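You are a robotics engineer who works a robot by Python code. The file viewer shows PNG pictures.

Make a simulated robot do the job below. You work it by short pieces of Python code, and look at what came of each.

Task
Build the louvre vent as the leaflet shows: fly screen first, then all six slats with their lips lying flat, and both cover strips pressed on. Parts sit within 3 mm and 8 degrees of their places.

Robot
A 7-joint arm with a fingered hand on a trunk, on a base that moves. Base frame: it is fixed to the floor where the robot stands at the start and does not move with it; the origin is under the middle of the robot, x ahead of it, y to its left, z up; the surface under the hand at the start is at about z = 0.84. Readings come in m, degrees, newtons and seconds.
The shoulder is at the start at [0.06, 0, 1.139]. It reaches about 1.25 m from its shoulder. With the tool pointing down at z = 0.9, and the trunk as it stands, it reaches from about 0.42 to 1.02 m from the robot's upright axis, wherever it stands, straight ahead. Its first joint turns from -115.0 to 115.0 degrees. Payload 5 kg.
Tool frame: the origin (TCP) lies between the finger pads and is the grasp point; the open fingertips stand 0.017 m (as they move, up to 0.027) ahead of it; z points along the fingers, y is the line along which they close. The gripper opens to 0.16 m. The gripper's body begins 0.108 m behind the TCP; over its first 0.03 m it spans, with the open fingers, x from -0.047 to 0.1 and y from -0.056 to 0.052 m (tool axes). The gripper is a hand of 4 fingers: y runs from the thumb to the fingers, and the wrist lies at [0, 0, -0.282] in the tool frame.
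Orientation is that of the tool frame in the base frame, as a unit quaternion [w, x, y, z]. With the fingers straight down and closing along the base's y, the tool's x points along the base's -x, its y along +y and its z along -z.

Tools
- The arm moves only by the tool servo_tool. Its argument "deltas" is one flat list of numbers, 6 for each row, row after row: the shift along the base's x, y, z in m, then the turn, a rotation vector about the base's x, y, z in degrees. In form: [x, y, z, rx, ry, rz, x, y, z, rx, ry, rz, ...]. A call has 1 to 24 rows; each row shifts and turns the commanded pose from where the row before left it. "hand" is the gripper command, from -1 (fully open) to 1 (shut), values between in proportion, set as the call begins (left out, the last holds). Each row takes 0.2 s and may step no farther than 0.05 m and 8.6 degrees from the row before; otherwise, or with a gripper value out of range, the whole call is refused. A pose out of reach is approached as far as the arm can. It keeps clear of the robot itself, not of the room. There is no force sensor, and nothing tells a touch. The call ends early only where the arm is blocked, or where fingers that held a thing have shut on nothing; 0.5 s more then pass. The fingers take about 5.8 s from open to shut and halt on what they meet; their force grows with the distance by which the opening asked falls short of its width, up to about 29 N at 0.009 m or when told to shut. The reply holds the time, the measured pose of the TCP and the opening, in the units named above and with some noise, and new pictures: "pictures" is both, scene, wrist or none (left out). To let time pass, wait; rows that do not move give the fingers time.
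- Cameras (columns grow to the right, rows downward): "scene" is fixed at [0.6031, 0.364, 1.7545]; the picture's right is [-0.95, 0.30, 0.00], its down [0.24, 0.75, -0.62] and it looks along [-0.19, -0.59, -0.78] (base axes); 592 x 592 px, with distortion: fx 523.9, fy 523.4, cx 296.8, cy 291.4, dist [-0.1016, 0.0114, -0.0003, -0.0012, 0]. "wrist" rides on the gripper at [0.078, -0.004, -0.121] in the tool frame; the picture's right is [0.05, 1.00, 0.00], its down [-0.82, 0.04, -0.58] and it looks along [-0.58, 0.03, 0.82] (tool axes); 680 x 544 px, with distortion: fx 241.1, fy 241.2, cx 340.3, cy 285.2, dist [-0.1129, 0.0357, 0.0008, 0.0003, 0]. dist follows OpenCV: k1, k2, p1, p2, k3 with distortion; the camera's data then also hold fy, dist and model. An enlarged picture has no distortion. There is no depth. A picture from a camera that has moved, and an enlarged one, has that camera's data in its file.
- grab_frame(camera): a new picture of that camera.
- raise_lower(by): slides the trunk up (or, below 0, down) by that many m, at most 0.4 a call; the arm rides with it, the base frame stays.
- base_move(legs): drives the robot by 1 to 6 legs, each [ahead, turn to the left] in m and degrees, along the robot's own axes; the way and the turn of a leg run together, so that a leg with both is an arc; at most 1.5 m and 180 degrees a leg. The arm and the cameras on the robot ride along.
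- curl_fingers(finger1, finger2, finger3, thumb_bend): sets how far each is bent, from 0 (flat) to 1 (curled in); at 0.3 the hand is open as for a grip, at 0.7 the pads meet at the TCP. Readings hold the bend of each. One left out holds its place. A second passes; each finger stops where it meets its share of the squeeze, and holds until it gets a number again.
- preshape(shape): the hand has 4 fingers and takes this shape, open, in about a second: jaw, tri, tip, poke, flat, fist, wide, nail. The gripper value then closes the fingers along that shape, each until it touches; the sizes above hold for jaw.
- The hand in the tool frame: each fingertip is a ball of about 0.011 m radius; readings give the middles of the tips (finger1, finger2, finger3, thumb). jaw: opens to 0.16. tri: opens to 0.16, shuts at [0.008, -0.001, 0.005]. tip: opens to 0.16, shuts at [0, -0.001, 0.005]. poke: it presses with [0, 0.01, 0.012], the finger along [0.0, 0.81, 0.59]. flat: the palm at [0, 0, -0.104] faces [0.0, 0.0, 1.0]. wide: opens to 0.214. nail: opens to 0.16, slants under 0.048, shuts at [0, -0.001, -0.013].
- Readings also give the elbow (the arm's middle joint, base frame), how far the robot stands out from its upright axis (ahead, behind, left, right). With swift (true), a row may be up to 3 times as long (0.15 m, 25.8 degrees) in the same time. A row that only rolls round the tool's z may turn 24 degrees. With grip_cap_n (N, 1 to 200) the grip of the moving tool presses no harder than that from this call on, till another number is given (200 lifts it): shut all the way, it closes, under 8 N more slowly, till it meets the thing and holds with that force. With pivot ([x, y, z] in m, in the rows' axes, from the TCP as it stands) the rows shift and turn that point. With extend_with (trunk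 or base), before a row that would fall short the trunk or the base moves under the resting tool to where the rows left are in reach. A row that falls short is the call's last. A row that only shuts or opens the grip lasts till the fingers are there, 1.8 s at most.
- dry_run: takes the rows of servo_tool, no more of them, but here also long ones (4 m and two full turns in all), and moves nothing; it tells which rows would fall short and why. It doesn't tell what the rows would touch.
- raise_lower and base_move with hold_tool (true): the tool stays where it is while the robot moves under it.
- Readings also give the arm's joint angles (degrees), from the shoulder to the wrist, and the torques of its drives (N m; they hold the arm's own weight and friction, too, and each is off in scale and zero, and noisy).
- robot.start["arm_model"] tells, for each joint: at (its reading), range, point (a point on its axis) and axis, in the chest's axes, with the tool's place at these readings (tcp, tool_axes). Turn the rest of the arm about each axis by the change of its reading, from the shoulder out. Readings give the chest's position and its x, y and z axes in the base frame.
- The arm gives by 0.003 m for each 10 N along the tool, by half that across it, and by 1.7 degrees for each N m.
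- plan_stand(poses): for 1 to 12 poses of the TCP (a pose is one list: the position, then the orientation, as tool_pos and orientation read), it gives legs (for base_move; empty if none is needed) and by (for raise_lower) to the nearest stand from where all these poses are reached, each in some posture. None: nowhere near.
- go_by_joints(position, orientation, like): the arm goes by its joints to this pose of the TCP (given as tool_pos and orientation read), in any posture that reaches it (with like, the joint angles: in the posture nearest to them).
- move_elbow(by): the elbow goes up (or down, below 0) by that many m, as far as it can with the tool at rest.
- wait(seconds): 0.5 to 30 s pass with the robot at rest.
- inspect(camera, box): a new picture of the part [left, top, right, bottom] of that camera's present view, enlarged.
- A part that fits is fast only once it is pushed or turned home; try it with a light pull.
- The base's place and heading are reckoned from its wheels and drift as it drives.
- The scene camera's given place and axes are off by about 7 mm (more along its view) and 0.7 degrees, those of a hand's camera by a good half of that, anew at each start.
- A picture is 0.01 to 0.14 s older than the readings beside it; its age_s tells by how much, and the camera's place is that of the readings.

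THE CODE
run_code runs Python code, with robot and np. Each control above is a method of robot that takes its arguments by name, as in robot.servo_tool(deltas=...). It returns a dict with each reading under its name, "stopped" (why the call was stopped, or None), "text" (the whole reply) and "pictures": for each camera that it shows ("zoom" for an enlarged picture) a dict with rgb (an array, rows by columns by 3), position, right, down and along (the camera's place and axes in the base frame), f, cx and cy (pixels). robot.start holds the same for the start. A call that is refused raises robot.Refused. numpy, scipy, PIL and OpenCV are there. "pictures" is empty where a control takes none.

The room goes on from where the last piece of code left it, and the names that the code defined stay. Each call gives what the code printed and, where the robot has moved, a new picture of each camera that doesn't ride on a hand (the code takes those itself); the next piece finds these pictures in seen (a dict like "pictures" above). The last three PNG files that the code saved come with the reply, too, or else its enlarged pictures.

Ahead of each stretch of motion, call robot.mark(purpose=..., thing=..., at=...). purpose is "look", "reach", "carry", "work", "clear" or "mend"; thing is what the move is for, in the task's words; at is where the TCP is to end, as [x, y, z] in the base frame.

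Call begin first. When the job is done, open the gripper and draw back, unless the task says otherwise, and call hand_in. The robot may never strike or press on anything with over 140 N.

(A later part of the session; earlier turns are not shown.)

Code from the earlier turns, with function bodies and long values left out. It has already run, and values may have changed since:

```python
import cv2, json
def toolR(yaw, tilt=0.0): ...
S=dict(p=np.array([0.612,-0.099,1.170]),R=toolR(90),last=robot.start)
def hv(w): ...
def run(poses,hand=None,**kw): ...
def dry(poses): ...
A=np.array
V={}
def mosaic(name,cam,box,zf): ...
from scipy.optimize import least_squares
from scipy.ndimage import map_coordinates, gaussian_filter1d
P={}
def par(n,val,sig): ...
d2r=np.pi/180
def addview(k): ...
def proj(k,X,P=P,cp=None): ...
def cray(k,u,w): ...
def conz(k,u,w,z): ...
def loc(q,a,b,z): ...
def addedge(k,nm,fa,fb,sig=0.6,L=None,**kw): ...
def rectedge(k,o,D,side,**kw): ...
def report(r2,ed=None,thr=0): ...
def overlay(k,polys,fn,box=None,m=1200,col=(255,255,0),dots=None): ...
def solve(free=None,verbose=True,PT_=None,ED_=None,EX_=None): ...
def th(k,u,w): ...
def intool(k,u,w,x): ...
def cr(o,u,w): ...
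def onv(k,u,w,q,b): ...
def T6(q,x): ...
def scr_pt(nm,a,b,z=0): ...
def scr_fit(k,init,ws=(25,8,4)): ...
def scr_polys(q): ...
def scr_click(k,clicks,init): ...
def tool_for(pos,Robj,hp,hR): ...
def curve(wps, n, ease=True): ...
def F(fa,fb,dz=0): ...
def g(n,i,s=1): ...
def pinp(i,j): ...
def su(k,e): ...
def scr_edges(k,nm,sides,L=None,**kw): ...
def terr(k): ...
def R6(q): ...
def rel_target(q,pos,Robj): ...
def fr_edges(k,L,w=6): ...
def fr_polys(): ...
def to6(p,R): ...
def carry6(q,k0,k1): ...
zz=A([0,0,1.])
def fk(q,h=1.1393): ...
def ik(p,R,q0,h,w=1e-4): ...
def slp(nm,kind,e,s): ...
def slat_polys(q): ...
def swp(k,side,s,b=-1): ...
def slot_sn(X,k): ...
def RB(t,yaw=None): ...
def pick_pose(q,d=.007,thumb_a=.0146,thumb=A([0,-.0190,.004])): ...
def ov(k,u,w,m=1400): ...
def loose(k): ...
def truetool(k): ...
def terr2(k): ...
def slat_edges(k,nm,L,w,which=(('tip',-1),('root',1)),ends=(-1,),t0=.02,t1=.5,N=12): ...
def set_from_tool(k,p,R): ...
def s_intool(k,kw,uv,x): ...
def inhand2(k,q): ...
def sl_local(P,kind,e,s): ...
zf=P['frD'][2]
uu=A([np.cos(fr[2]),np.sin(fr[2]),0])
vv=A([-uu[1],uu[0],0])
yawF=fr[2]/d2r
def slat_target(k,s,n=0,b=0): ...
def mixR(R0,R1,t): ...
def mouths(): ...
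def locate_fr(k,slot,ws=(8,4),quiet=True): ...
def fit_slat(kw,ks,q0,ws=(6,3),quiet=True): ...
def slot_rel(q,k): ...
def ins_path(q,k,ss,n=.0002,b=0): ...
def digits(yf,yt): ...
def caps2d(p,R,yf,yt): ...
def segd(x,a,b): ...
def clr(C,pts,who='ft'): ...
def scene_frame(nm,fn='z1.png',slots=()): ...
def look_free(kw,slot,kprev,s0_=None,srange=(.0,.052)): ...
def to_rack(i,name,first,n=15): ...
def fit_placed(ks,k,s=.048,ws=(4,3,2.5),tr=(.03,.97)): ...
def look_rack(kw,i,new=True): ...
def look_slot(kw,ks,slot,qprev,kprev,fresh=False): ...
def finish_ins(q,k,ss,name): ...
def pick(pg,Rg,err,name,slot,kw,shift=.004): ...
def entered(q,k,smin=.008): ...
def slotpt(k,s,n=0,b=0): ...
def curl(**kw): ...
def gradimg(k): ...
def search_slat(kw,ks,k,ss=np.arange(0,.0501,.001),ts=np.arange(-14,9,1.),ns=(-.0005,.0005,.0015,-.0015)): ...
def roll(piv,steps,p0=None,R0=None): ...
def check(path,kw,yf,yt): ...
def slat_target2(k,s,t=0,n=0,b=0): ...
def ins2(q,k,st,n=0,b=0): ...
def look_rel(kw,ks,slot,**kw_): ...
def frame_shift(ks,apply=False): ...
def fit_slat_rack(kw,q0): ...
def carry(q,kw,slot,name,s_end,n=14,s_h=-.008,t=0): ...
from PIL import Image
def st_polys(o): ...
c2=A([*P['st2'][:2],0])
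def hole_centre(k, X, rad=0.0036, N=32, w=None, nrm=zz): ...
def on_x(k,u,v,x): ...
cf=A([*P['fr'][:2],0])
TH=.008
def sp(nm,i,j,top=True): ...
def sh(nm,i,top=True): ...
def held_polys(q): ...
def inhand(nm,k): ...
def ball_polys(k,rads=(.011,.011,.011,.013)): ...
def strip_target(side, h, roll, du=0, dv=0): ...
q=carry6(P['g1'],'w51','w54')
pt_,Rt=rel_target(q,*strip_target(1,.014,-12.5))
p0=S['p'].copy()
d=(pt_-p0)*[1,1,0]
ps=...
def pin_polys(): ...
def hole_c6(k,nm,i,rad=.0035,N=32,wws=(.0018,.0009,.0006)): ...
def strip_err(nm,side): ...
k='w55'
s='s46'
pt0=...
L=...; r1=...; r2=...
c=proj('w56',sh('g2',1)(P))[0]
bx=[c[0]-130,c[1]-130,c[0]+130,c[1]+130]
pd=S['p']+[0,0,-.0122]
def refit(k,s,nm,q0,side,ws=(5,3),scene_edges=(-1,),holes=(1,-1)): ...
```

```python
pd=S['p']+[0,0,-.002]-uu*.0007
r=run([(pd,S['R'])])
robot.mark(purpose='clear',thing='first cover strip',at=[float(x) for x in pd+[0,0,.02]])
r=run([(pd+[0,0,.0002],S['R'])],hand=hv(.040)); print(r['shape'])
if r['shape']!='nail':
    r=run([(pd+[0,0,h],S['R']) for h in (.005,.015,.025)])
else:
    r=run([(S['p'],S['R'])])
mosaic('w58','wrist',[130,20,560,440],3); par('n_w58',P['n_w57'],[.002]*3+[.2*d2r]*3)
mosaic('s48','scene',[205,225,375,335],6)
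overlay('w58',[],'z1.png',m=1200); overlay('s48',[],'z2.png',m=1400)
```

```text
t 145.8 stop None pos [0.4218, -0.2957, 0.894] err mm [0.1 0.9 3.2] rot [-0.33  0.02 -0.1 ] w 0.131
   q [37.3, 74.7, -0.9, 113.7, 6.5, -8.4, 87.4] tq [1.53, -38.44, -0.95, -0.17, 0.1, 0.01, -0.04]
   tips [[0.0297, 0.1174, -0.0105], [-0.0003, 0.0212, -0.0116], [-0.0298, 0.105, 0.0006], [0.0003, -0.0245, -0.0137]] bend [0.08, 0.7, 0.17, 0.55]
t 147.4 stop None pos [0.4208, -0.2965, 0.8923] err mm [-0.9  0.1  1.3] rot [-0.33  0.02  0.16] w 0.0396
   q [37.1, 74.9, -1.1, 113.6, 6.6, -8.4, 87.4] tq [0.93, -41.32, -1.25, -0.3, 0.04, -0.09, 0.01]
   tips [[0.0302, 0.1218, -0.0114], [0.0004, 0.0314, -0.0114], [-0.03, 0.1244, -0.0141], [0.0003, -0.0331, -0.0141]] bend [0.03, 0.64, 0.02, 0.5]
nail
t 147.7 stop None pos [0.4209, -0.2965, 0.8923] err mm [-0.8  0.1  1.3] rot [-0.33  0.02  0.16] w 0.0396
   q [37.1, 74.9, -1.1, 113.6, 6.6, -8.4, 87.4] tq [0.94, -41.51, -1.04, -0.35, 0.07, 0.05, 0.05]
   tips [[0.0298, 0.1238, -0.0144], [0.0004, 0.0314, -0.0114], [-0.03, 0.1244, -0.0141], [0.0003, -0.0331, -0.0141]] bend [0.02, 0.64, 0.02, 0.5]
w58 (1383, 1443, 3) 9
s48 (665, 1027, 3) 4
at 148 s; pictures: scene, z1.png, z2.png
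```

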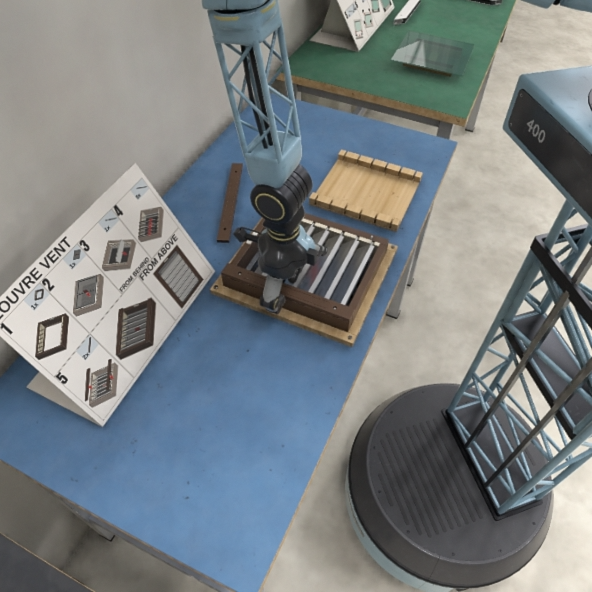

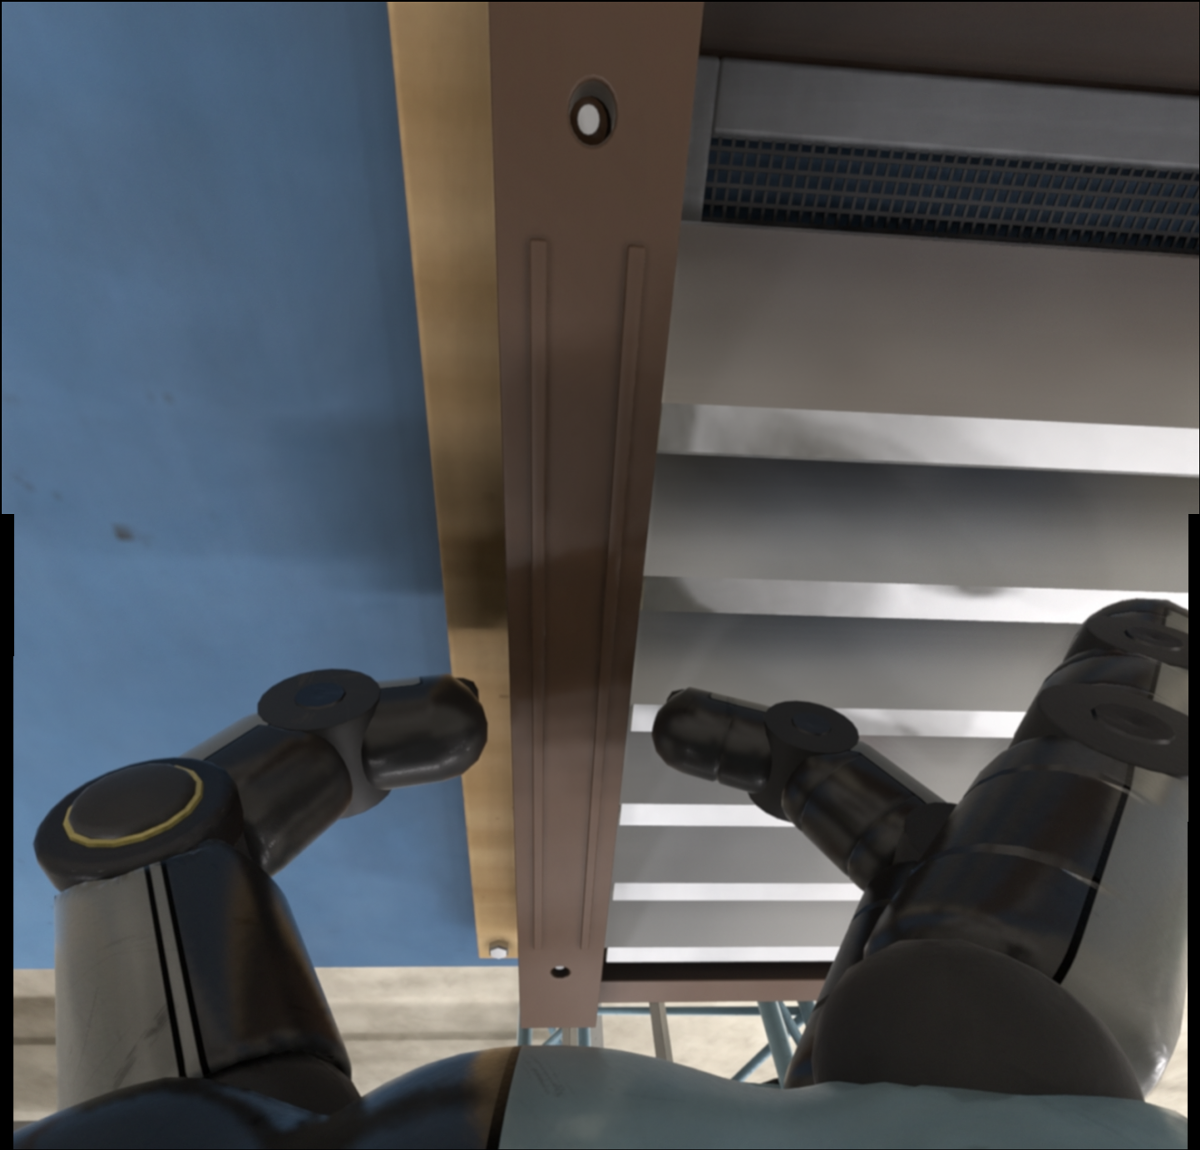

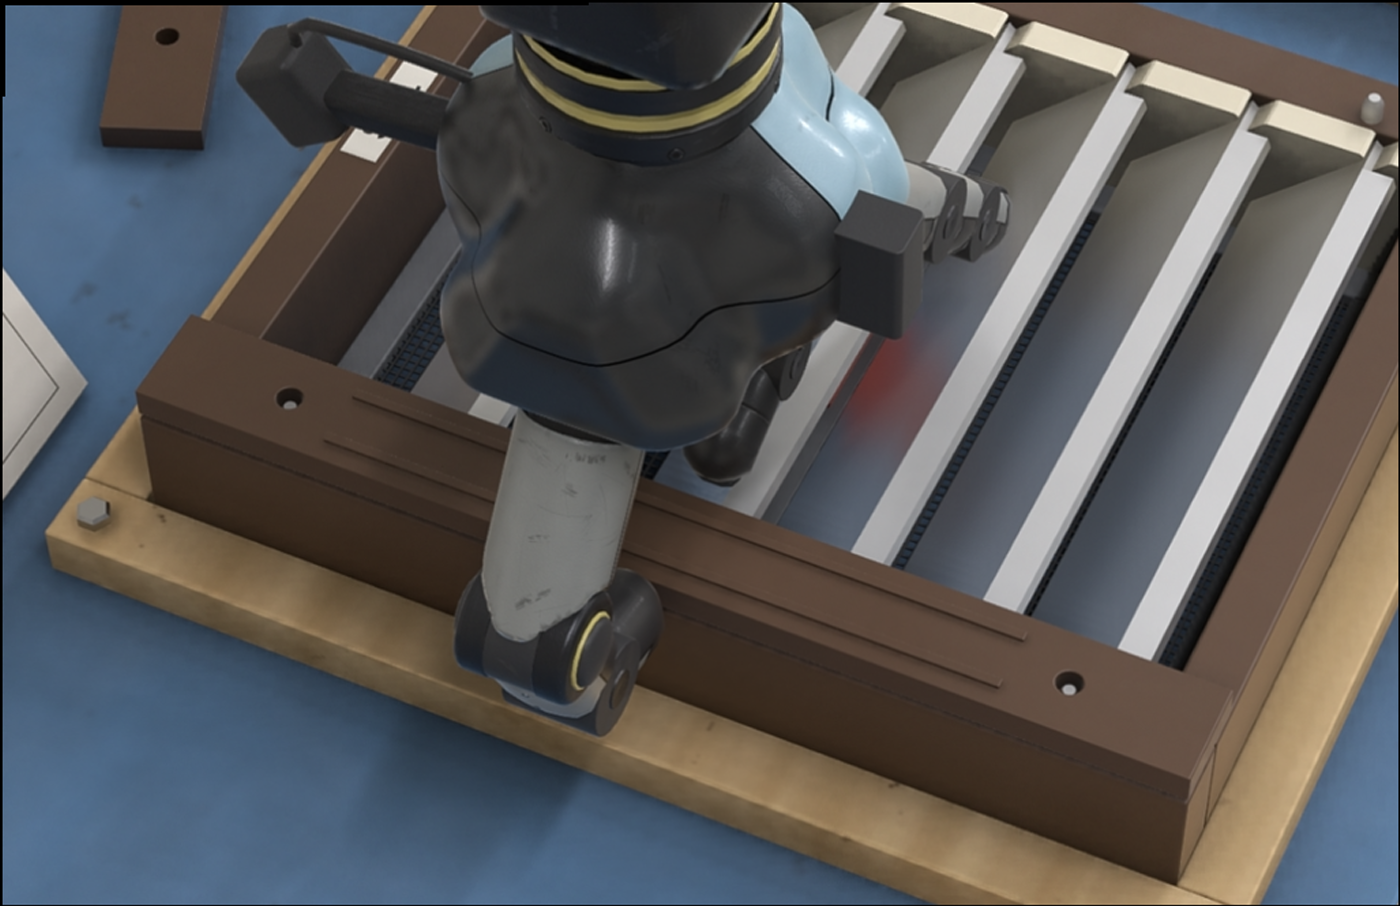

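```python
refit('w58','s48','g4',to6(*strip_target(1,.003,0)),1,ws=(8,4,3))
mosaic('s49','scene',[320,290,375,335],6); 
def endzoom(s,side,fn,polys=()):
    ims=[]
    for i in (1,-1):
        c=proj(s,loc(P['fr'],i*.125,side*.115,zf))[0]; overlay(s,list(polys),fn,box=[c[0]-110,c[1]-90,c[0]+110,c[1]+90],m=750); ims.append(np.array(Image.open(fn)))
    im=np.hstack(ims).astype(float); Image.fromarray((255*(im/255)**.7).astype(np.uint8)).save(fn)
endzoom('s48',1,'z1.png')
```

```text
w58 hole 1 r 3.53 rms 0.15 32
s48 hole 1 r 3.45 rms 0.25 31
w58 hole -1 r 3.44 rms 0.26 32
s48 hole -1 r 3.55 rms 0.21 31
cost 2.3 n 133
w58 hole 1 r 3.52 rms 0.18 32
s48 hole 1 r 3.46 rms 0.24 31
w58 hole -1 r 3.45 rms 0.28 32
s48 hole -1 r 3.54 rms 0.21 31
cost 2.1 n 184
w58 hole 1 r 3.52 rms 0.17 32
s48 hole 1 r 3.49 rms 0.22 30
w58 hole -1 r 3.46 rms 0.28 32
s48 hole -1 r 3.55 rms 0.2 31
cost 2.1 n 184
[[-0.2, 0.0], [-0.2, 0.3], [-0.4, 0.1], [-0.1, 0.2]]
w58 vis-cmd (u,v,z) mm [ 0.1 -0.1  1.2] [-0.29  0.22  0.  ] read-cmd [-0.7 -0.5  1.3] cam-cmd [-0.9 -0.5  2.3]
hole 1 lower mouth - pin foot (u,v,z) mm [ 0.7 -0.8  2.2]
hole -1 lower mouth - pin foot (u,v,z) mm [ 0.4 -0.1  2.4]
yaw,roll,pitch [-0.19  0.19  0.07]
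side 1 top [ -0.3 -15.4  -7.3]
side 1 bot [ -0.2 -15.7   0.7]
side -1 top [-0.3 14.6 -6.2]
side -1 bot [-0.3 14.3  1.8]
axis in tool [ 1.      0.0018 -0.0042]
s49 (595, 595, 3) 1
at 148 s; pictures: z1.png
```

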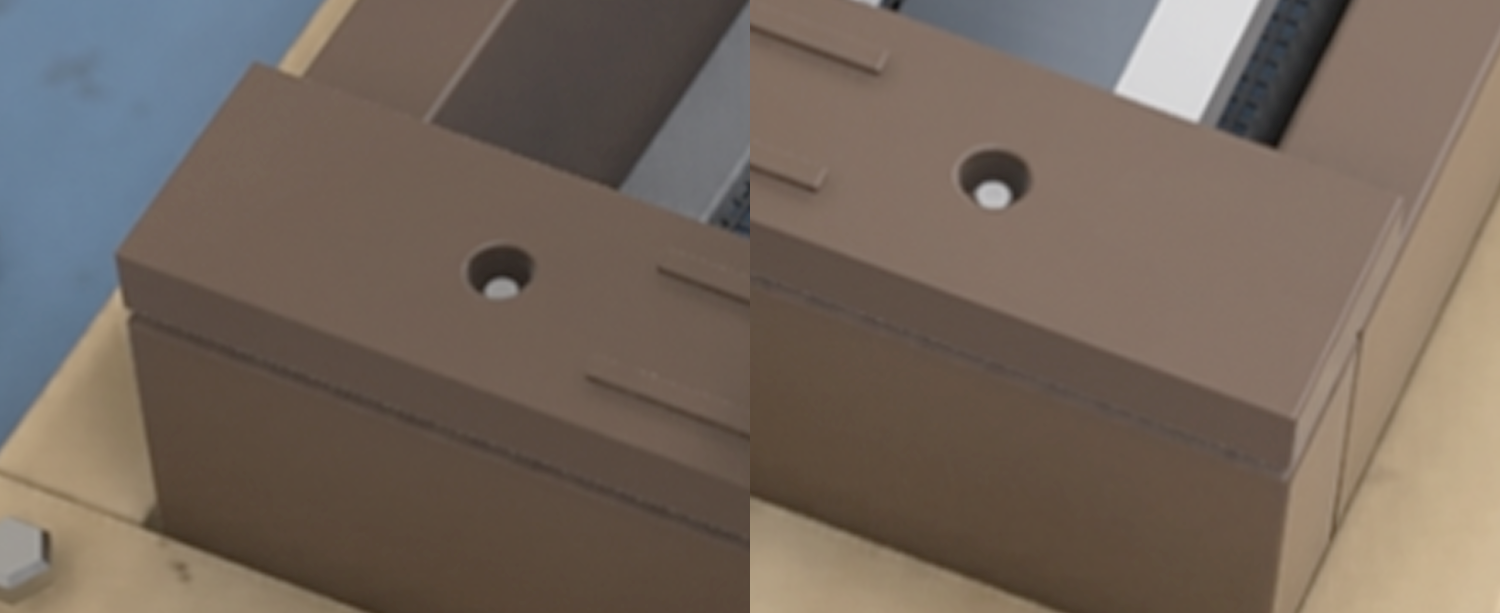

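```python
Rp=toolR(yawF-90)
def over(i,side,z,u=.097): return loc(P['fr'],i*u,side*.113,z)
pa=over(-1,1,.8865)
robot.mark(purpose='work',thing='first cover strip',at=[float(x) for x in over(-1,1,.896)])
p0=S['p'].copy(); top=over(-1,1,.908)
ps=[(p0+[0,0,.010],S['R'])]+[(A([*(p0+(top-p0)*t)[:2],z]),mixR(S['R'],Rp,t)) for t,z in ((.08,.909),(.28,.912),(.52,.913),(.76,.912),(.93,.909),(1,.904))]
ps+=[(over(-1,1,z),Rp) for z in (.899,.895,.891,.888,.8865)]
r=run(ps,hand=hv(.004),grip_cap_n=200)
mosaic('w59','wrist',[130,20,560,440],3); par('n_w59',P['n_w58'],[.002]*3+[.2*d2r]*3)
mosaic('s50','scene',[205,225,375,335],6)
overlay('w59',[],'z1.png',m=1200); endzoom('s50',1,'z2.png')
```

```text
t 150.6 stop None pos [0.3488, -0.2294, 0.8915] err mm [-0.   2.1  5. ] rot [-0.21  0.08  0.1 ] w 0.0059
   q [39.8, 77.0, 1.2, 124.3, 3.7, -21.4, 88.2] tq [2.59, -32.57, -3.17, 0.04, 0.27, -0.25, 0.06]
   tips [[0.03, 0.1159, -0.0077], [0.0001, 0.0056, -0.0176], [-0.0293, 0.1147, -0.0063], [0.0002, -0.0113, -0.0185]] bend [0.1, 0.77, 0.09, 0.91]
w59 (1383, 1443, 3) 9
s50 (665, 1027, 3) 4
at 151 s; pictures: scene, z1.png, z2.png
```

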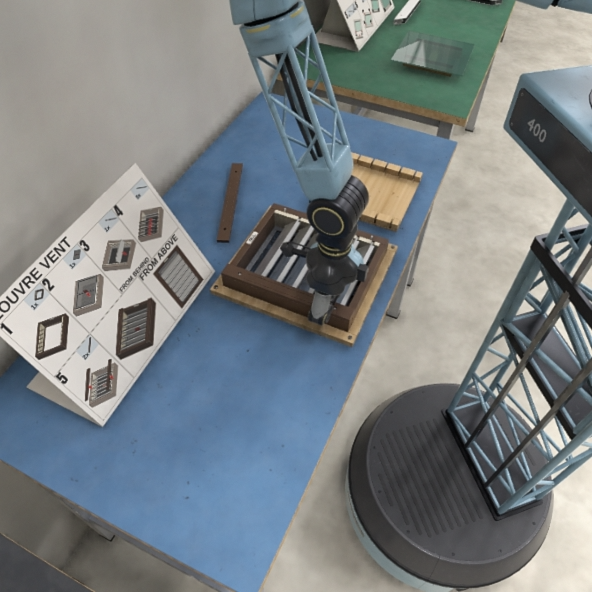

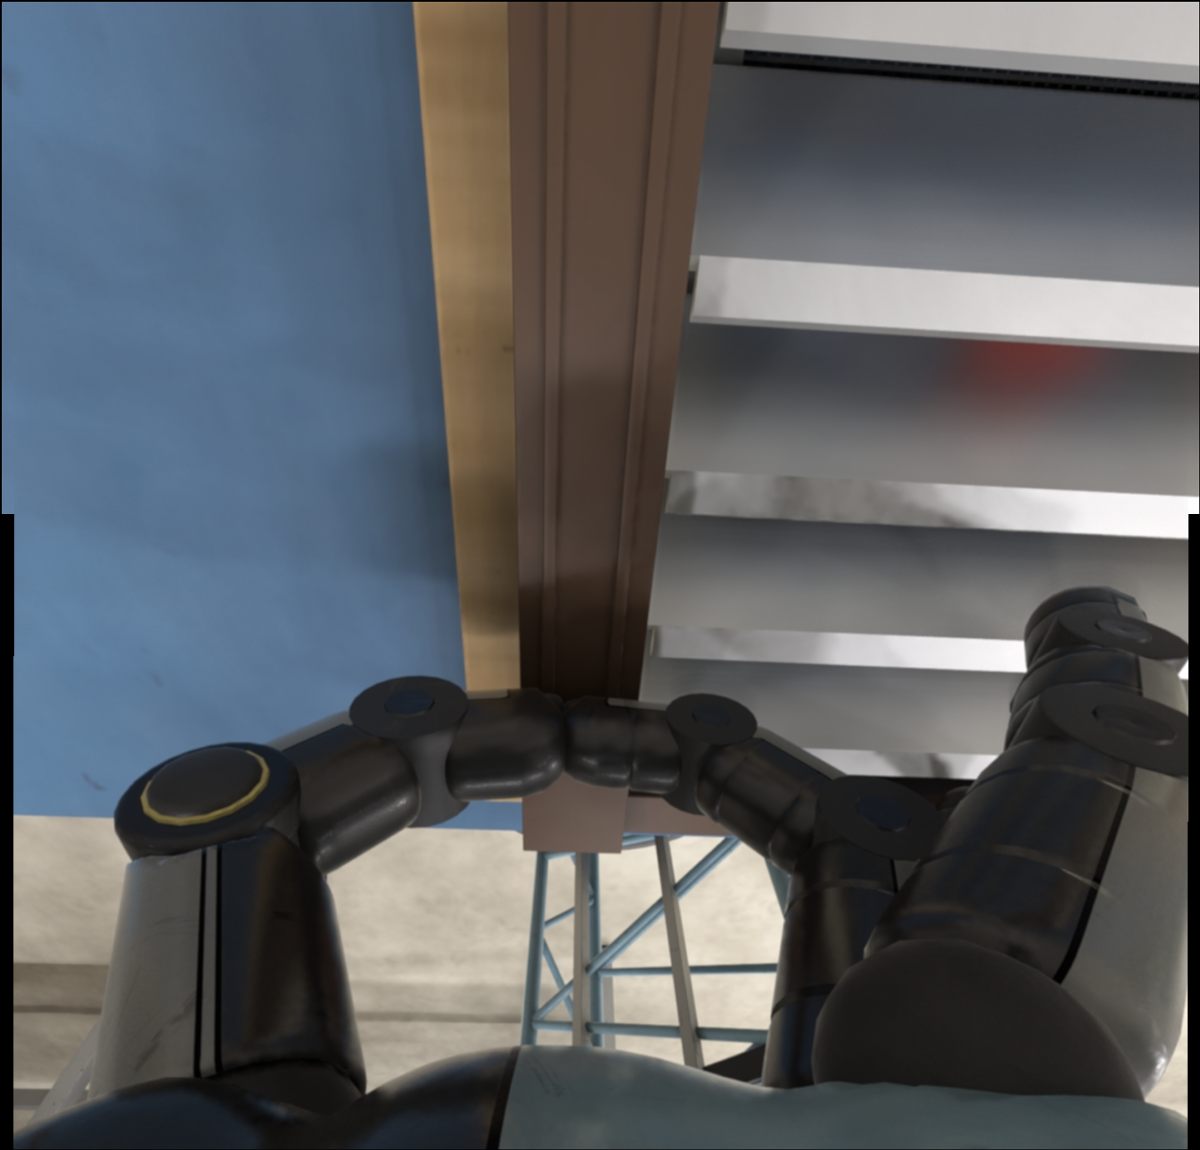

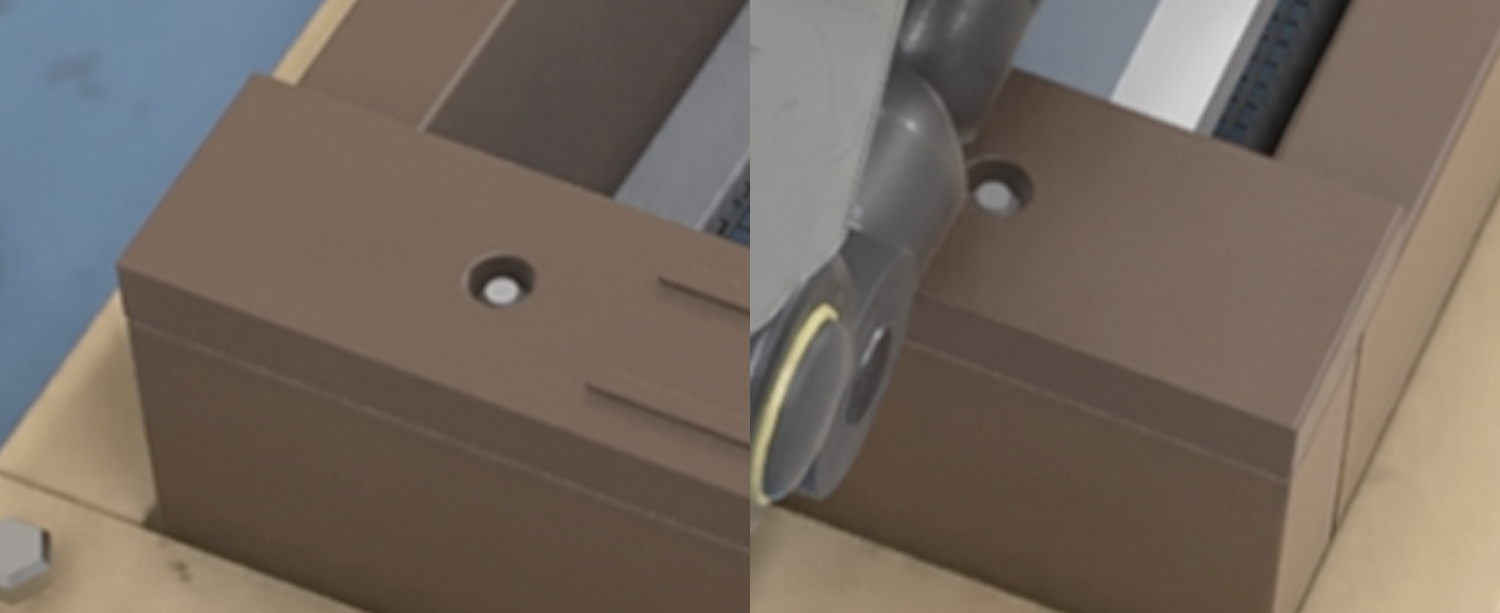

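```python
def scene_h(s,side,holes=(1,-1),h0=.001):
    # height of a level strip over its rail at both ends, from the scene camera, for a strip centred on the pins
    nm='_h'; par(nm,[h0,h0,0],[.005,.005,.002])
    def pp(i,j,L=.1478): return lambda Q: loc(Q['fr'],i*L+Q[nm][2],side*.113+j*.0149,zf+TH+(Q[nm][0]+Q[nm][1])/2+(Q[nm][0]-Q[nm][1])/2*i*L/.11)
    for w in (4,2.5):
        L=[]; addedge(s,'e-',pp(-1,-1),pp(1,-1),L=L,w=w,N=60,sig=.4)
        P['_q']=to6(*strip_target(side,P[nm][:2].mean(),0))
        pt=[(s,pp(i,0,.1101),hole_c6(s,'_q',i,wws=(.0012,.0007)),.6) for i in holes] if w<3 else []
        r1,r2=solve([nm],False,pt,L,[])
    P.pop('_q'); q=P.pop(nm); print(s,'gap at sill pin, head pin, du (mm)',(q*1e3).round(2),np.round(r1,1).tolist()); return q
scene_h('s48',1,h0=.0022); scene_h('s50',1,holes=(1,),h0=.0007); frame_shift('s50')
```

```text
cost 0.3 n 56
s48 hole 1 r 3.52 rms 0.17 27
s48 hole -1 r 3.55 rms 0.22 31
cost 2.1 n 61
s48 gap at sill pin, head pin, du (mm) [3.01 2.39 0.37] [[-1.4, -0.2], [1.1, 0.5]]
cost 0.3 n 55
s50 hole 1 r 3.55 rms 0.11 32
cost 0.4 n 58
s50 gap at sill pin, head pin, du (mm) [1.38 0.72 0.03] [[0.0, -0.1]]
cost 0.9 n 71
cost 1.0 n 75
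no edge s50 c1
no edge s50 c-1
no edge s50 d
cost 1.7 n 12
no edge s50 c1
no edge s50 c-1
no edge s50 d
cost 4.1 n 12
frame shift u,v mm -2.6 1.66 yaw 1.201
at 151 s; pictures: none, as the robot has not moved
```

```python
robot.mark(purpose='work',thing='first cover strip',at=[float(x) for x in over(1,1,.896)])
p0=S['p'].copy(); top=over(1,1,.908)
ps=[(A([*(p0+(top-p0)*t)[:2],z]),Rp) for t,z in ((0,.894),(0.01,.905),(.08,.913),(.22,.917),(.41,.918),(.6,.918),(.79,.917),(.93,.913),(1,.905))]
ps+=[(over(1,1,z),Rp) for z in (.898,.893,.889,.8865,.885)]
r=run(ps)
mosaic('w60','wrist',[130,20,560,440],3); par('n_w60',P['n_w58'],[.002]*3+[.2*d2r]*3)
mosaic('s51','scene',[205,225,375,335],6)
overlay('w60',[],'z1.png',m=1200); endzoom('s51',1,'z2.png'); scene_h('s51',1,holes=(-1,),h0=.0007)
```

```text
t 154.0 stop None pos [0.4953, -0.3595, 0.8969] err mm [ 0.7 -0.  11.9] rot [-0.21  0.08 -0.01] w 0.0079
   q [38.8, 75.3, -0.7, 101.2, 6.4, 3.7, 85.9] tq [1.13, -28.22, -0.48, -3.25, -0.07, -0.61, 0.0]
   tips [[0.0297, 0.1253, -0.015], [-0.0006, 0.0122, -0.0136], [-0.0307, 0.1252, -0.015], [-0.0002, -0.014, -0.0156]] bend [0.01, 0.74, 0.02, 0.87]
w60 (1383, 1443, 3) 9
s51 (665, 1027, 3) 4
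cost 0.2 n 59
s51 hole -1 r 3.57 rms 0.08 32
cost 0.4 n 65
s51 gap at sill pin, head pin, du (mm) [1.32 0.83 0.54] [[0.0, 0.1]]
at 154 s; pictures: scene, z1.png, z2.png
```

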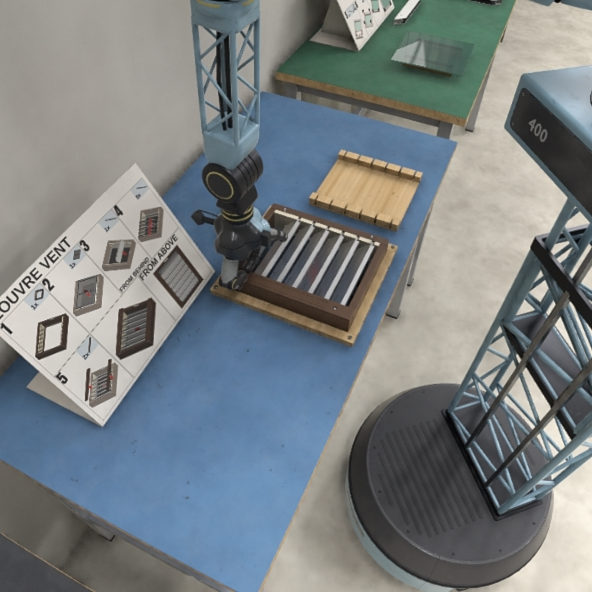

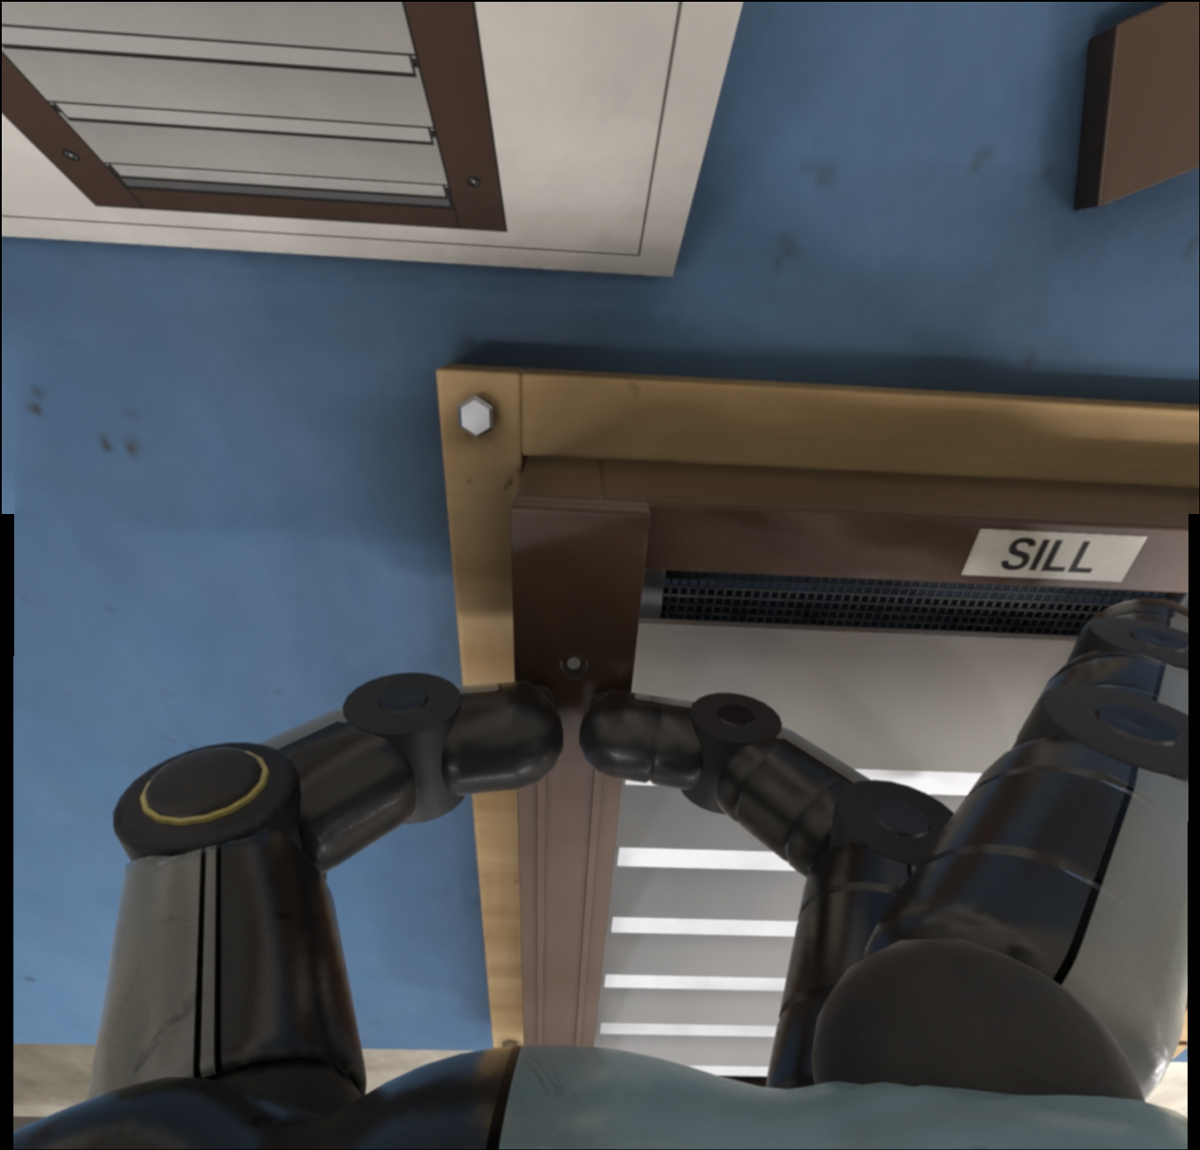

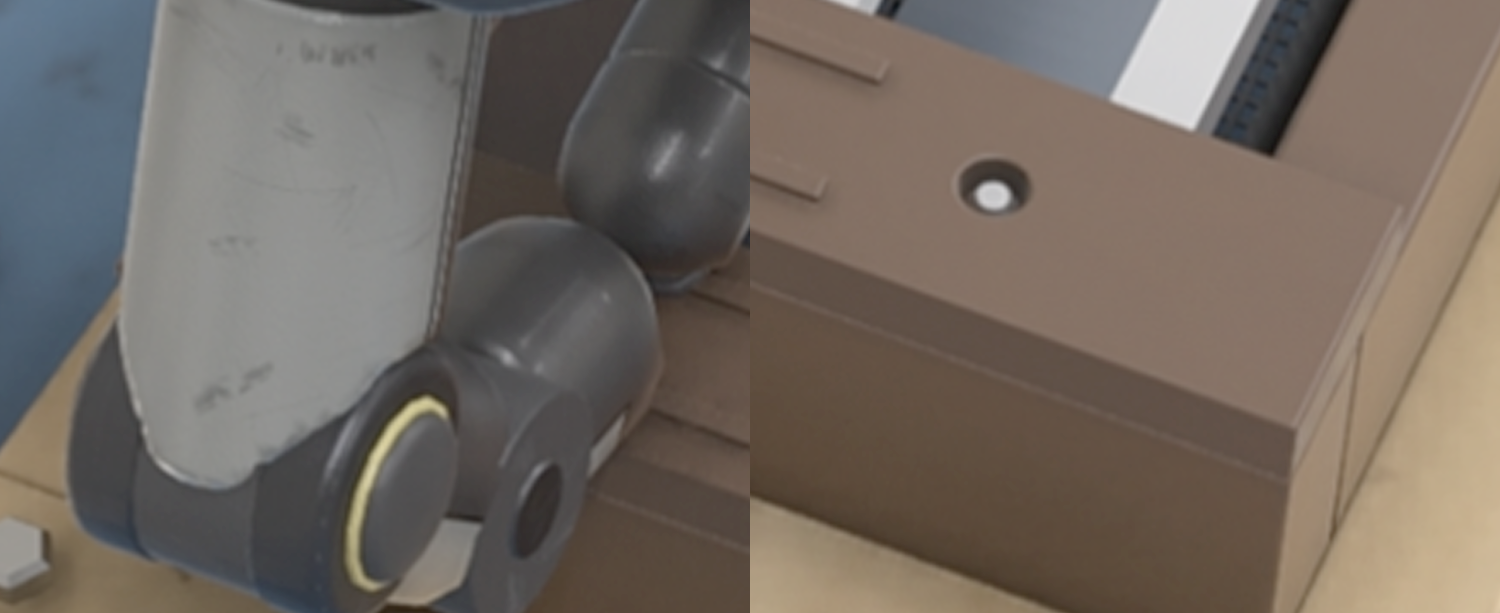

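```python
Rc=toolR(yawF-90,4); mid=over(0,1,.886)
robot.mark(purpose='work',thing='first cover strip (light pull to check it)',at=[float(x) for x in mid])
p0=S['p'].copy()
ps=[(A([*(p0+(mid-p0)*t)[:2],z]),mixR(Rp,Rc,t)) for t,z in ((0,.897),(0.03,.906),(.15,.911),(.35,.913),(.58,.913),(.8,.912),(.95,.909),(1,.903),(1,.896),(1,.890),(1,.886))]
r=run(ps,hand=hv(.040))
r=run([(mid,Rc)],hand=1.0,grip_cap_n=8)
r=run([(mid+[0,0,h],Rc) for h in (.002,.004)])
mosaic('s52','scene',[205,225,375,335],6)
mosaic('w61','wrist',[215,225,445,315],6); addview('w61'); overlay('w61',[],'z1.png',m=1200)
endzoom('s52',1,'z2.png'); scene_h('s52',1,h0=.001)
```

```text
t 156.7 stop None pos [0.4211, -0.2944, 0.888] err mm [-0.6  1.1  2. ] rot [-0.01  0.09 -0.05] w 0.04
   q [33.4, 75.7, -3.4, 113.0, 5.2, -8.1, 92.0] tq [0.55, -41.82, -1.36, -0.13, 0.13, -0.11, 0.0]
   tips [[0.0297, 0.1253, -0.015], [0.0004, 0.0308, -0.0106], [-0.0307, 0.1252, -0.015], [-0.0005, -0.0329, -0.0139]] bend [0.01, 0.64, 0.02, 0.5]
t 158.5 stop None pos [0.4198, -0.2961, 0.8862] err mm [-1.9 -0.6  0.2] rot [-0.01  0.09 -0.05] w 0.0252
   q [33.5, 75.7, -3.3, 113.1, 5.1, -8.2, 91.9] tq [-1.19, -41.8, 0.18, -0.47, -0.05, -0.13, 0.04]
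   tips [[0.0298, 0.1089, -0.0032], [0.0, 0.0229, -0.0121], [-0.0307, 0.1077, -0.0031], [-0.0002, -0.0255, -0.0143]] bend [0.14, 0.69, 0.16, 0.54]
t 159.4 stop None pos [0.4202, -0.2957, 0.8914] err mm [-1.5 -0.2  1.4] rot [-0.12  0.12 -0.16] w 0.0237
   q [33.2, 75.2, -3.5, 113.5, 5.3, -8.2, 91.9] tq [-0.75, -41.11, 0.31, -0.66, -0.03, -0.06, 0.03]
   tips [[0.0307, 0.0993, 0.0011], [-0.0005, 0.0215, -0.012], [-0.0299, 0.0986, 0.0034], [-0.0004, -0.0253, -0.0144]] bend [0.22, 0.7, 0.24, 0.54]
s52 (665, 1027, 3) 4
w61 (566, 1425, 3) 3
cost 0.3 n 54
s52 hole 1 r 3.54 rms 0.12 32
s52 hole -1 r 3.58 rms 0.08 32
cost 1.4 n 58
s52 gap at sill pin, head pin, du (mm) [1.36 0.77 0.29] [[-1.1, -0.2], [0.9, 0.3]]
at 159 s; pictures: scene, z1.png, z2.png
```

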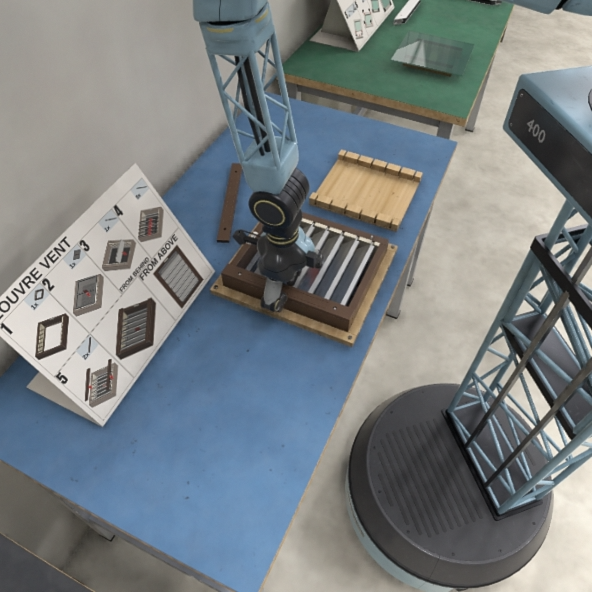

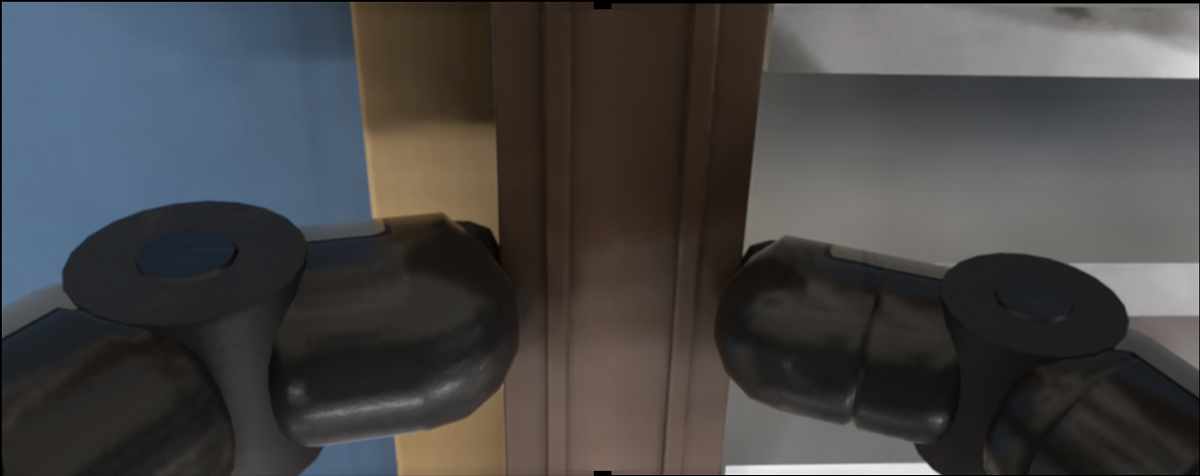

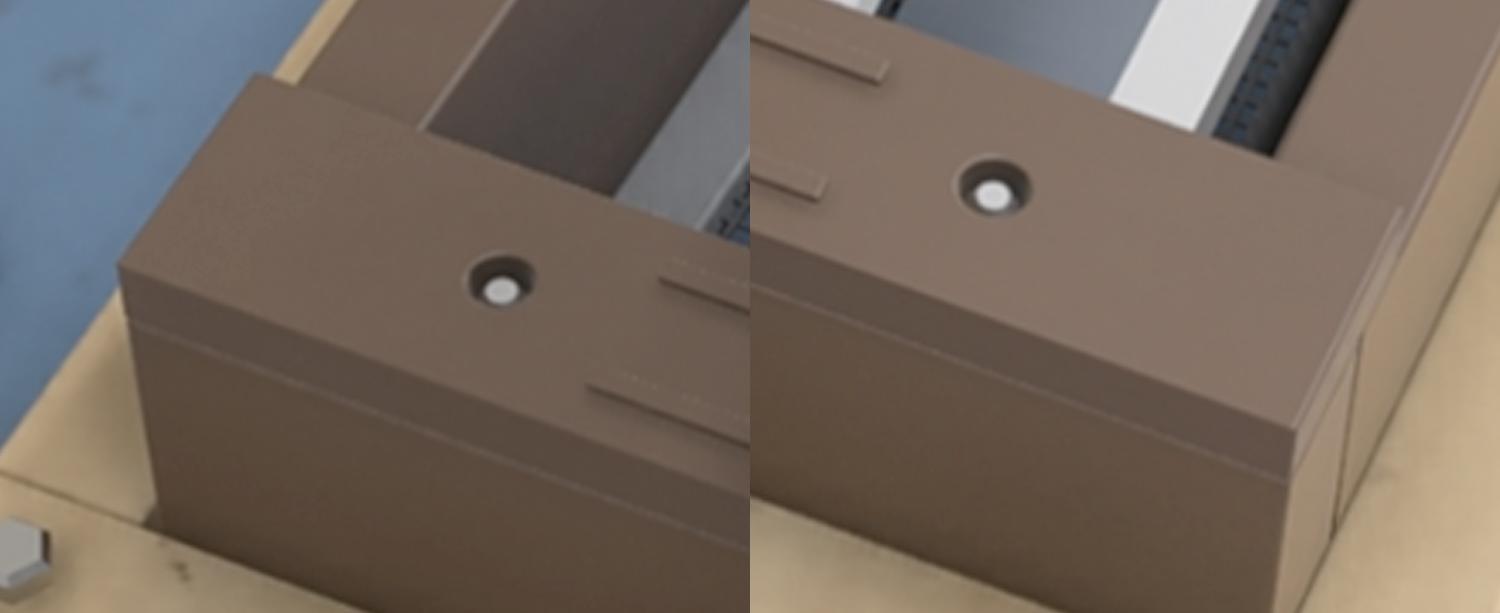

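```python
mosaic('s53','scene',[110,70,330,290],4); overlay('s53',st_polys('st2'),'z1.png',m=1200)
y2=np.degrees(P['st2'][2])+90; R2=toolR(y2)
r=dry([(S['p']+[0,0,.04],S['R']),((S['p']+c2)*[.5,.5,0]+[0,0,.94],toolR(-75)),(c2+[0,0,.9],R2),(c2+[0,0,.836],R2),(c2+[0,0,.92],R2),(over(0,-1,.9),toolR(yawF+90,2)),(over(1,-1,.885),toolR(yawF+90)),(over(-1,-1,.885),toolR(yawF+90))])
```

```text
s53 (909, 912, 3) 4
every row is in reach
fingertips at the last pose, as now bent (base frame): [[0.242, -0.306, 0.884], [0.213, -0.384, 0.898], [0.287, -0.346, 0.884], [0.182, -0.42, 0.9]]
at 159 s; pictures: scene, z1.png
```

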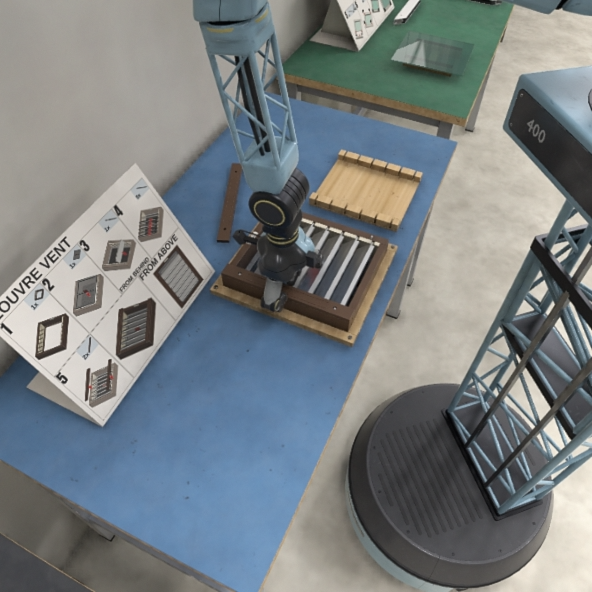

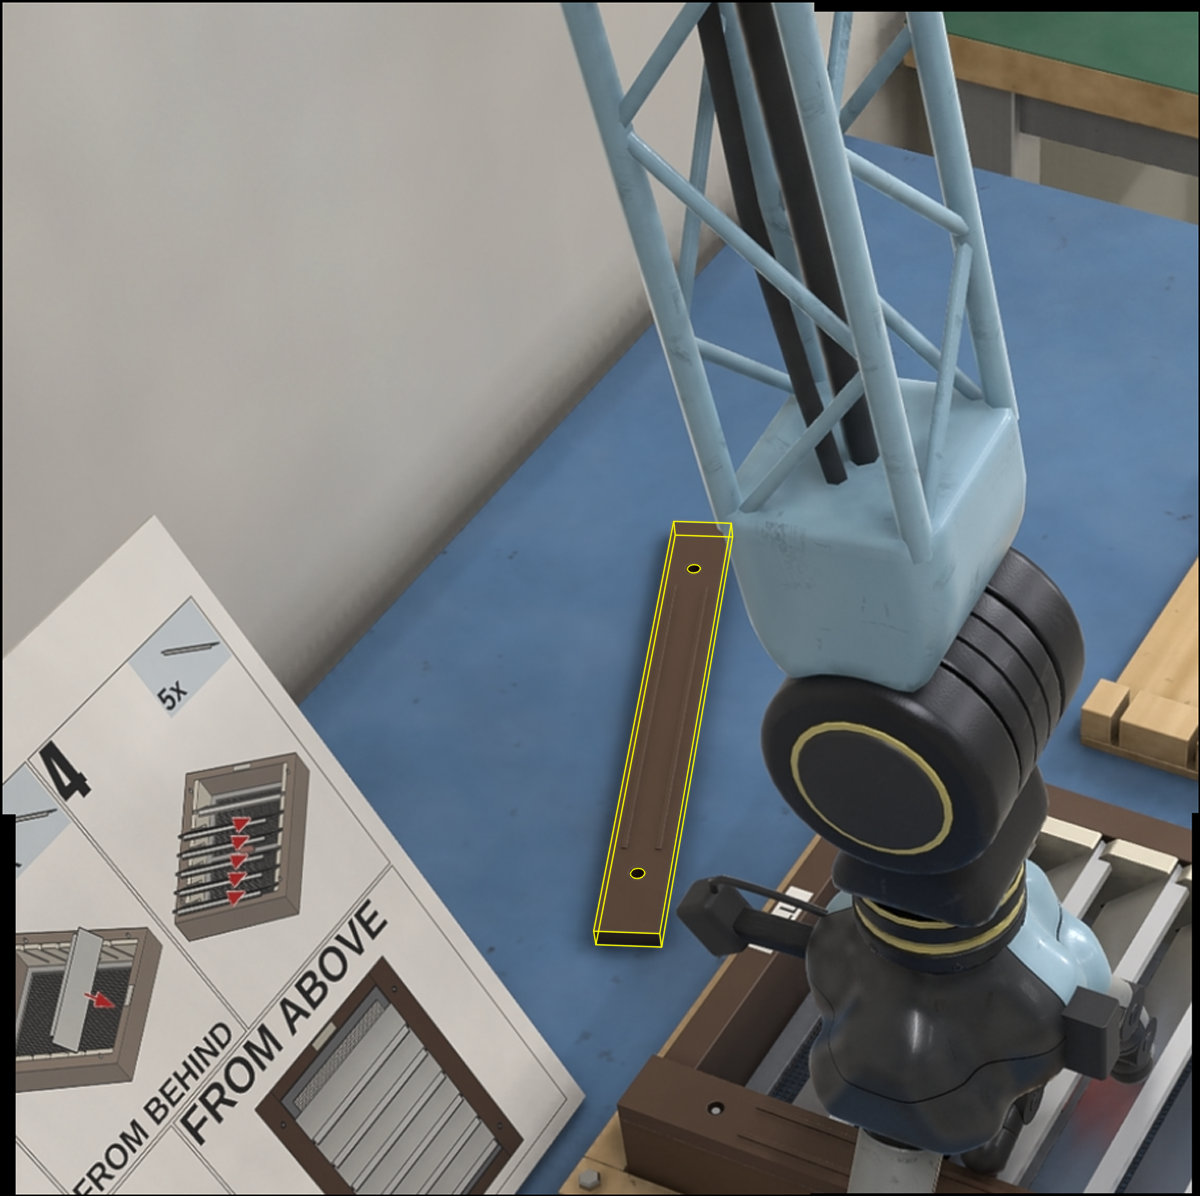

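```python
uvz=lambda X: A([(X-cf)@uu,(X-cf)@vv,X[2]]).round(3)
for nm,u,v in (('edge',305,700),('edge',650,325),('leaf corner',586,1098)): print(nm,uvz(conz('s53',*ov('s53',u,v,1200),.84)))
o,d=cray('s53',*ov('s53',154,516,1200)); vc=(conz('s53',*ov('s53',586,1098,1200),.84)-cf)@vv; print('leaf top',uvz(o+d*(vc-(o-cf)@vv)/(d@vv)))
pg2=c2+[0,0,.8395]
for nm,x in (('idle1',[.03,.135,-.014]),('idle3',[-.03,.135,-.014]),('cam',[.11,0,-.12]),('thumb knuckle',[0,-.09,-.04]),('thumb dip',[0,-.07,-.02])): print(nm,uvz(pg2+R2.apply(x)))
p0=S['p'].copy(); h2=c2+[0,0,.875]; d=(h2-p0)*[1,1,0]
ps=curve([(p0+[0,0,.02],S['R']),(p0+d*.12+[0,0,.05],mixR(S['R'],R2,.12)),(p0+d*.55+[0,0,.06],mixR(S['R'],R2,.58)),(p0+d*.95+[0,0,.035],mixR(S['R'],R2,.98)),(h2,R2)],22)
for p,R in ps: print(uvz(p),'idle',uvz(p+R.apply([.03,.125,0.005])),uvz(p+R.apply([-.03,.125,0.005])),'cam',uvz(p+R.apply([.11,0,-.11])),'th',uvz(p+R.apply([0,-.07,-.005])))
```

```text
edge [ 0.448 -0.076  0.84 ]
edge [ 0.449 -0.424  0.84 ]
leaf corner [0.192 0.09  0.84 ]
leaf top [0.343 0.09  1.101]
idle1 [ 0.39  -0.057  0.854]
idle3 [ 0.413 -0.112  0.854]
cam [ 0.235 -0.033  0.96 ]
thumb knuckle [ 0.193 -0.169  0.88 ]
thumb dip [ 0.212 -0.161  0.86 ]
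max row 0.0287 6.12
[-0.     0.113  0.902] idle [ 0.03  -0.012  0.906] [-0.03  -0.012  0.906] cam [0.11  0.121 1.012] th [-0.     0.183  0.902]
[0.002 0.111 0.919] idle [ 0.038 -0.013  0.923] [-0.022 -0.015  0.923] cam [0.112 0.124 1.029] th [-0.001  0.181  0.919]
[0.019 0.096 0.935] idle [ 0.068 -0.023  0.938] [ 0.009 -0.032  0.938] cam [0.127 0.12  1.044] th [0.008 0.165 0.935]
[0.037 0.08  0.941] idle [ 0.098 -0.033  0.943] [ 0.04  -0.049  0.944] cam [0.142 0.115 1.049] th [0.019 0.148 0.941]
[0.051 0.067 0.943] idle [ 0.124 -0.039  0.945] [ 0.068 -0.06   0.946] cam [0.153 0.113 1.052] th [0.026 0.133 0.944]
[0.065 0.054 0.945] idle [ 0.149 -0.043  0.946] [ 0.096 -0.071  0.947] cam [0.162 0.111 1.053] th [0.033 0.117 0.946]
[0.079 0.042 0.947] idle [ 0.173 -0.046  0.947] [ 0.123 -0.079  0.948] cam [0.17  0.108 1.055] th [0.041 0.101 0.948]
[0.093 0.029 0.948] idle [ 0.196 -0.048  0.948] [ 0.149 -0.086  0.949] cam [0.176 0.104 1.056] th [0.049 0.084 0.949]
[0.107 0.017 0.949] idle [ 0.217 -0.049  0.949] [ 0.175 -0.092  0.95 ] cam [0.182 0.1   1.057] th [0.057 0.066 0.951]
[0.121 0.004 0.949] idle [ 0.238 -0.05   0.949] [ 0.2   -0.097  0.95 ] cam [0.187 0.095 1.057] th [0.066 0.048 0.952]
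[ 0.135 -0.008  0.95 ] idle [ 0.257 -0.05   0.948] [ 0.225 -0.1    0.95 ] cam [0.192 0.088 1.058] th [0.076 0.029 0.952]
[ 0.149 -0.021  0.95 ] idle [ 0.275 -0.049  0.948] [ 0.249 -0.103  0.949] cam [0.196 0.081 1.058] th [0.087 0.01  0.953]
[ 0.164 -0.035  0.95 ] idle [ 0.292 -0.049  0.947] [ 0.272 -0.106  0.948] cam [0.2   0.071 1.058] th [ 0.099 -0.011  0.953]
[ 0.18  -0.049  0.949] idle [ 0.309 -0.05   0.946] [ 0.295 -0.108  0.947] cam [0.205 0.06  1.057] th [ 0.112 -0.032  0.952]
[ 0.197 -0.064  0.947] idle [ 0.325 -0.051  0.943] [ 0.317 -0.111  0.944] cam [0.21  0.047 1.055] th [ 0.128 -0.054  0.951]
[ 0.213 -0.079  0.944] idle [ 0.339 -0.052  0.94 ] [ 0.338 -0.112  0.941] cam [0.215 0.033 1.053] th [ 0.143 -0.077  0.948]
[ 0.229 -0.093  0.94 ] idle [ 0.352 -0.053  0.936] [ 0.356 -0.113  0.936] cam [0.22  0.018 1.049] th [ 0.159 -0.098  0.944]
[ 0.244 -0.106  0.935] idle [ 0.361 -0.054  0.93 ] [ 0.372 -0.113  0.931] cam [0.223 0.003 1.044] th [ 0.175 -0.119  0.94 ]
[ 0.257 -0.118  0.929] idle [ 0.368 -0.053  0.924] [ 0.385 -0.11   0.924] cam [ 0.225 -0.012  1.038] th [ 0.19  -0.138  0.933]
[ 0.268 -0.127  0.915] idle [ 0.374 -0.055  0.91 ] [ 0.395 -0.112  0.91 ] cam [ 0.229 -0.024  1.025] th [ 0.202 -0.152  0.92 ]
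[ 0.274 -0.133  0.887] idle [ 0.379 -0.059  0.882] [ 0.401 -0.115  0.882] cam [ 0.234 -0.031  0.997] th [ 0.209 -0.159  0.892]
[ 0.277 -0.135  0.875] idle [ 0.381 -0.061  0.87 ] [ 0.404 -0.116  0.87 ] cam [ 0.235 -0.033  0.985] th [ 0.212 -0.161  0.88 ]
at 159 s; pictures: none, as the robot has not moved
```

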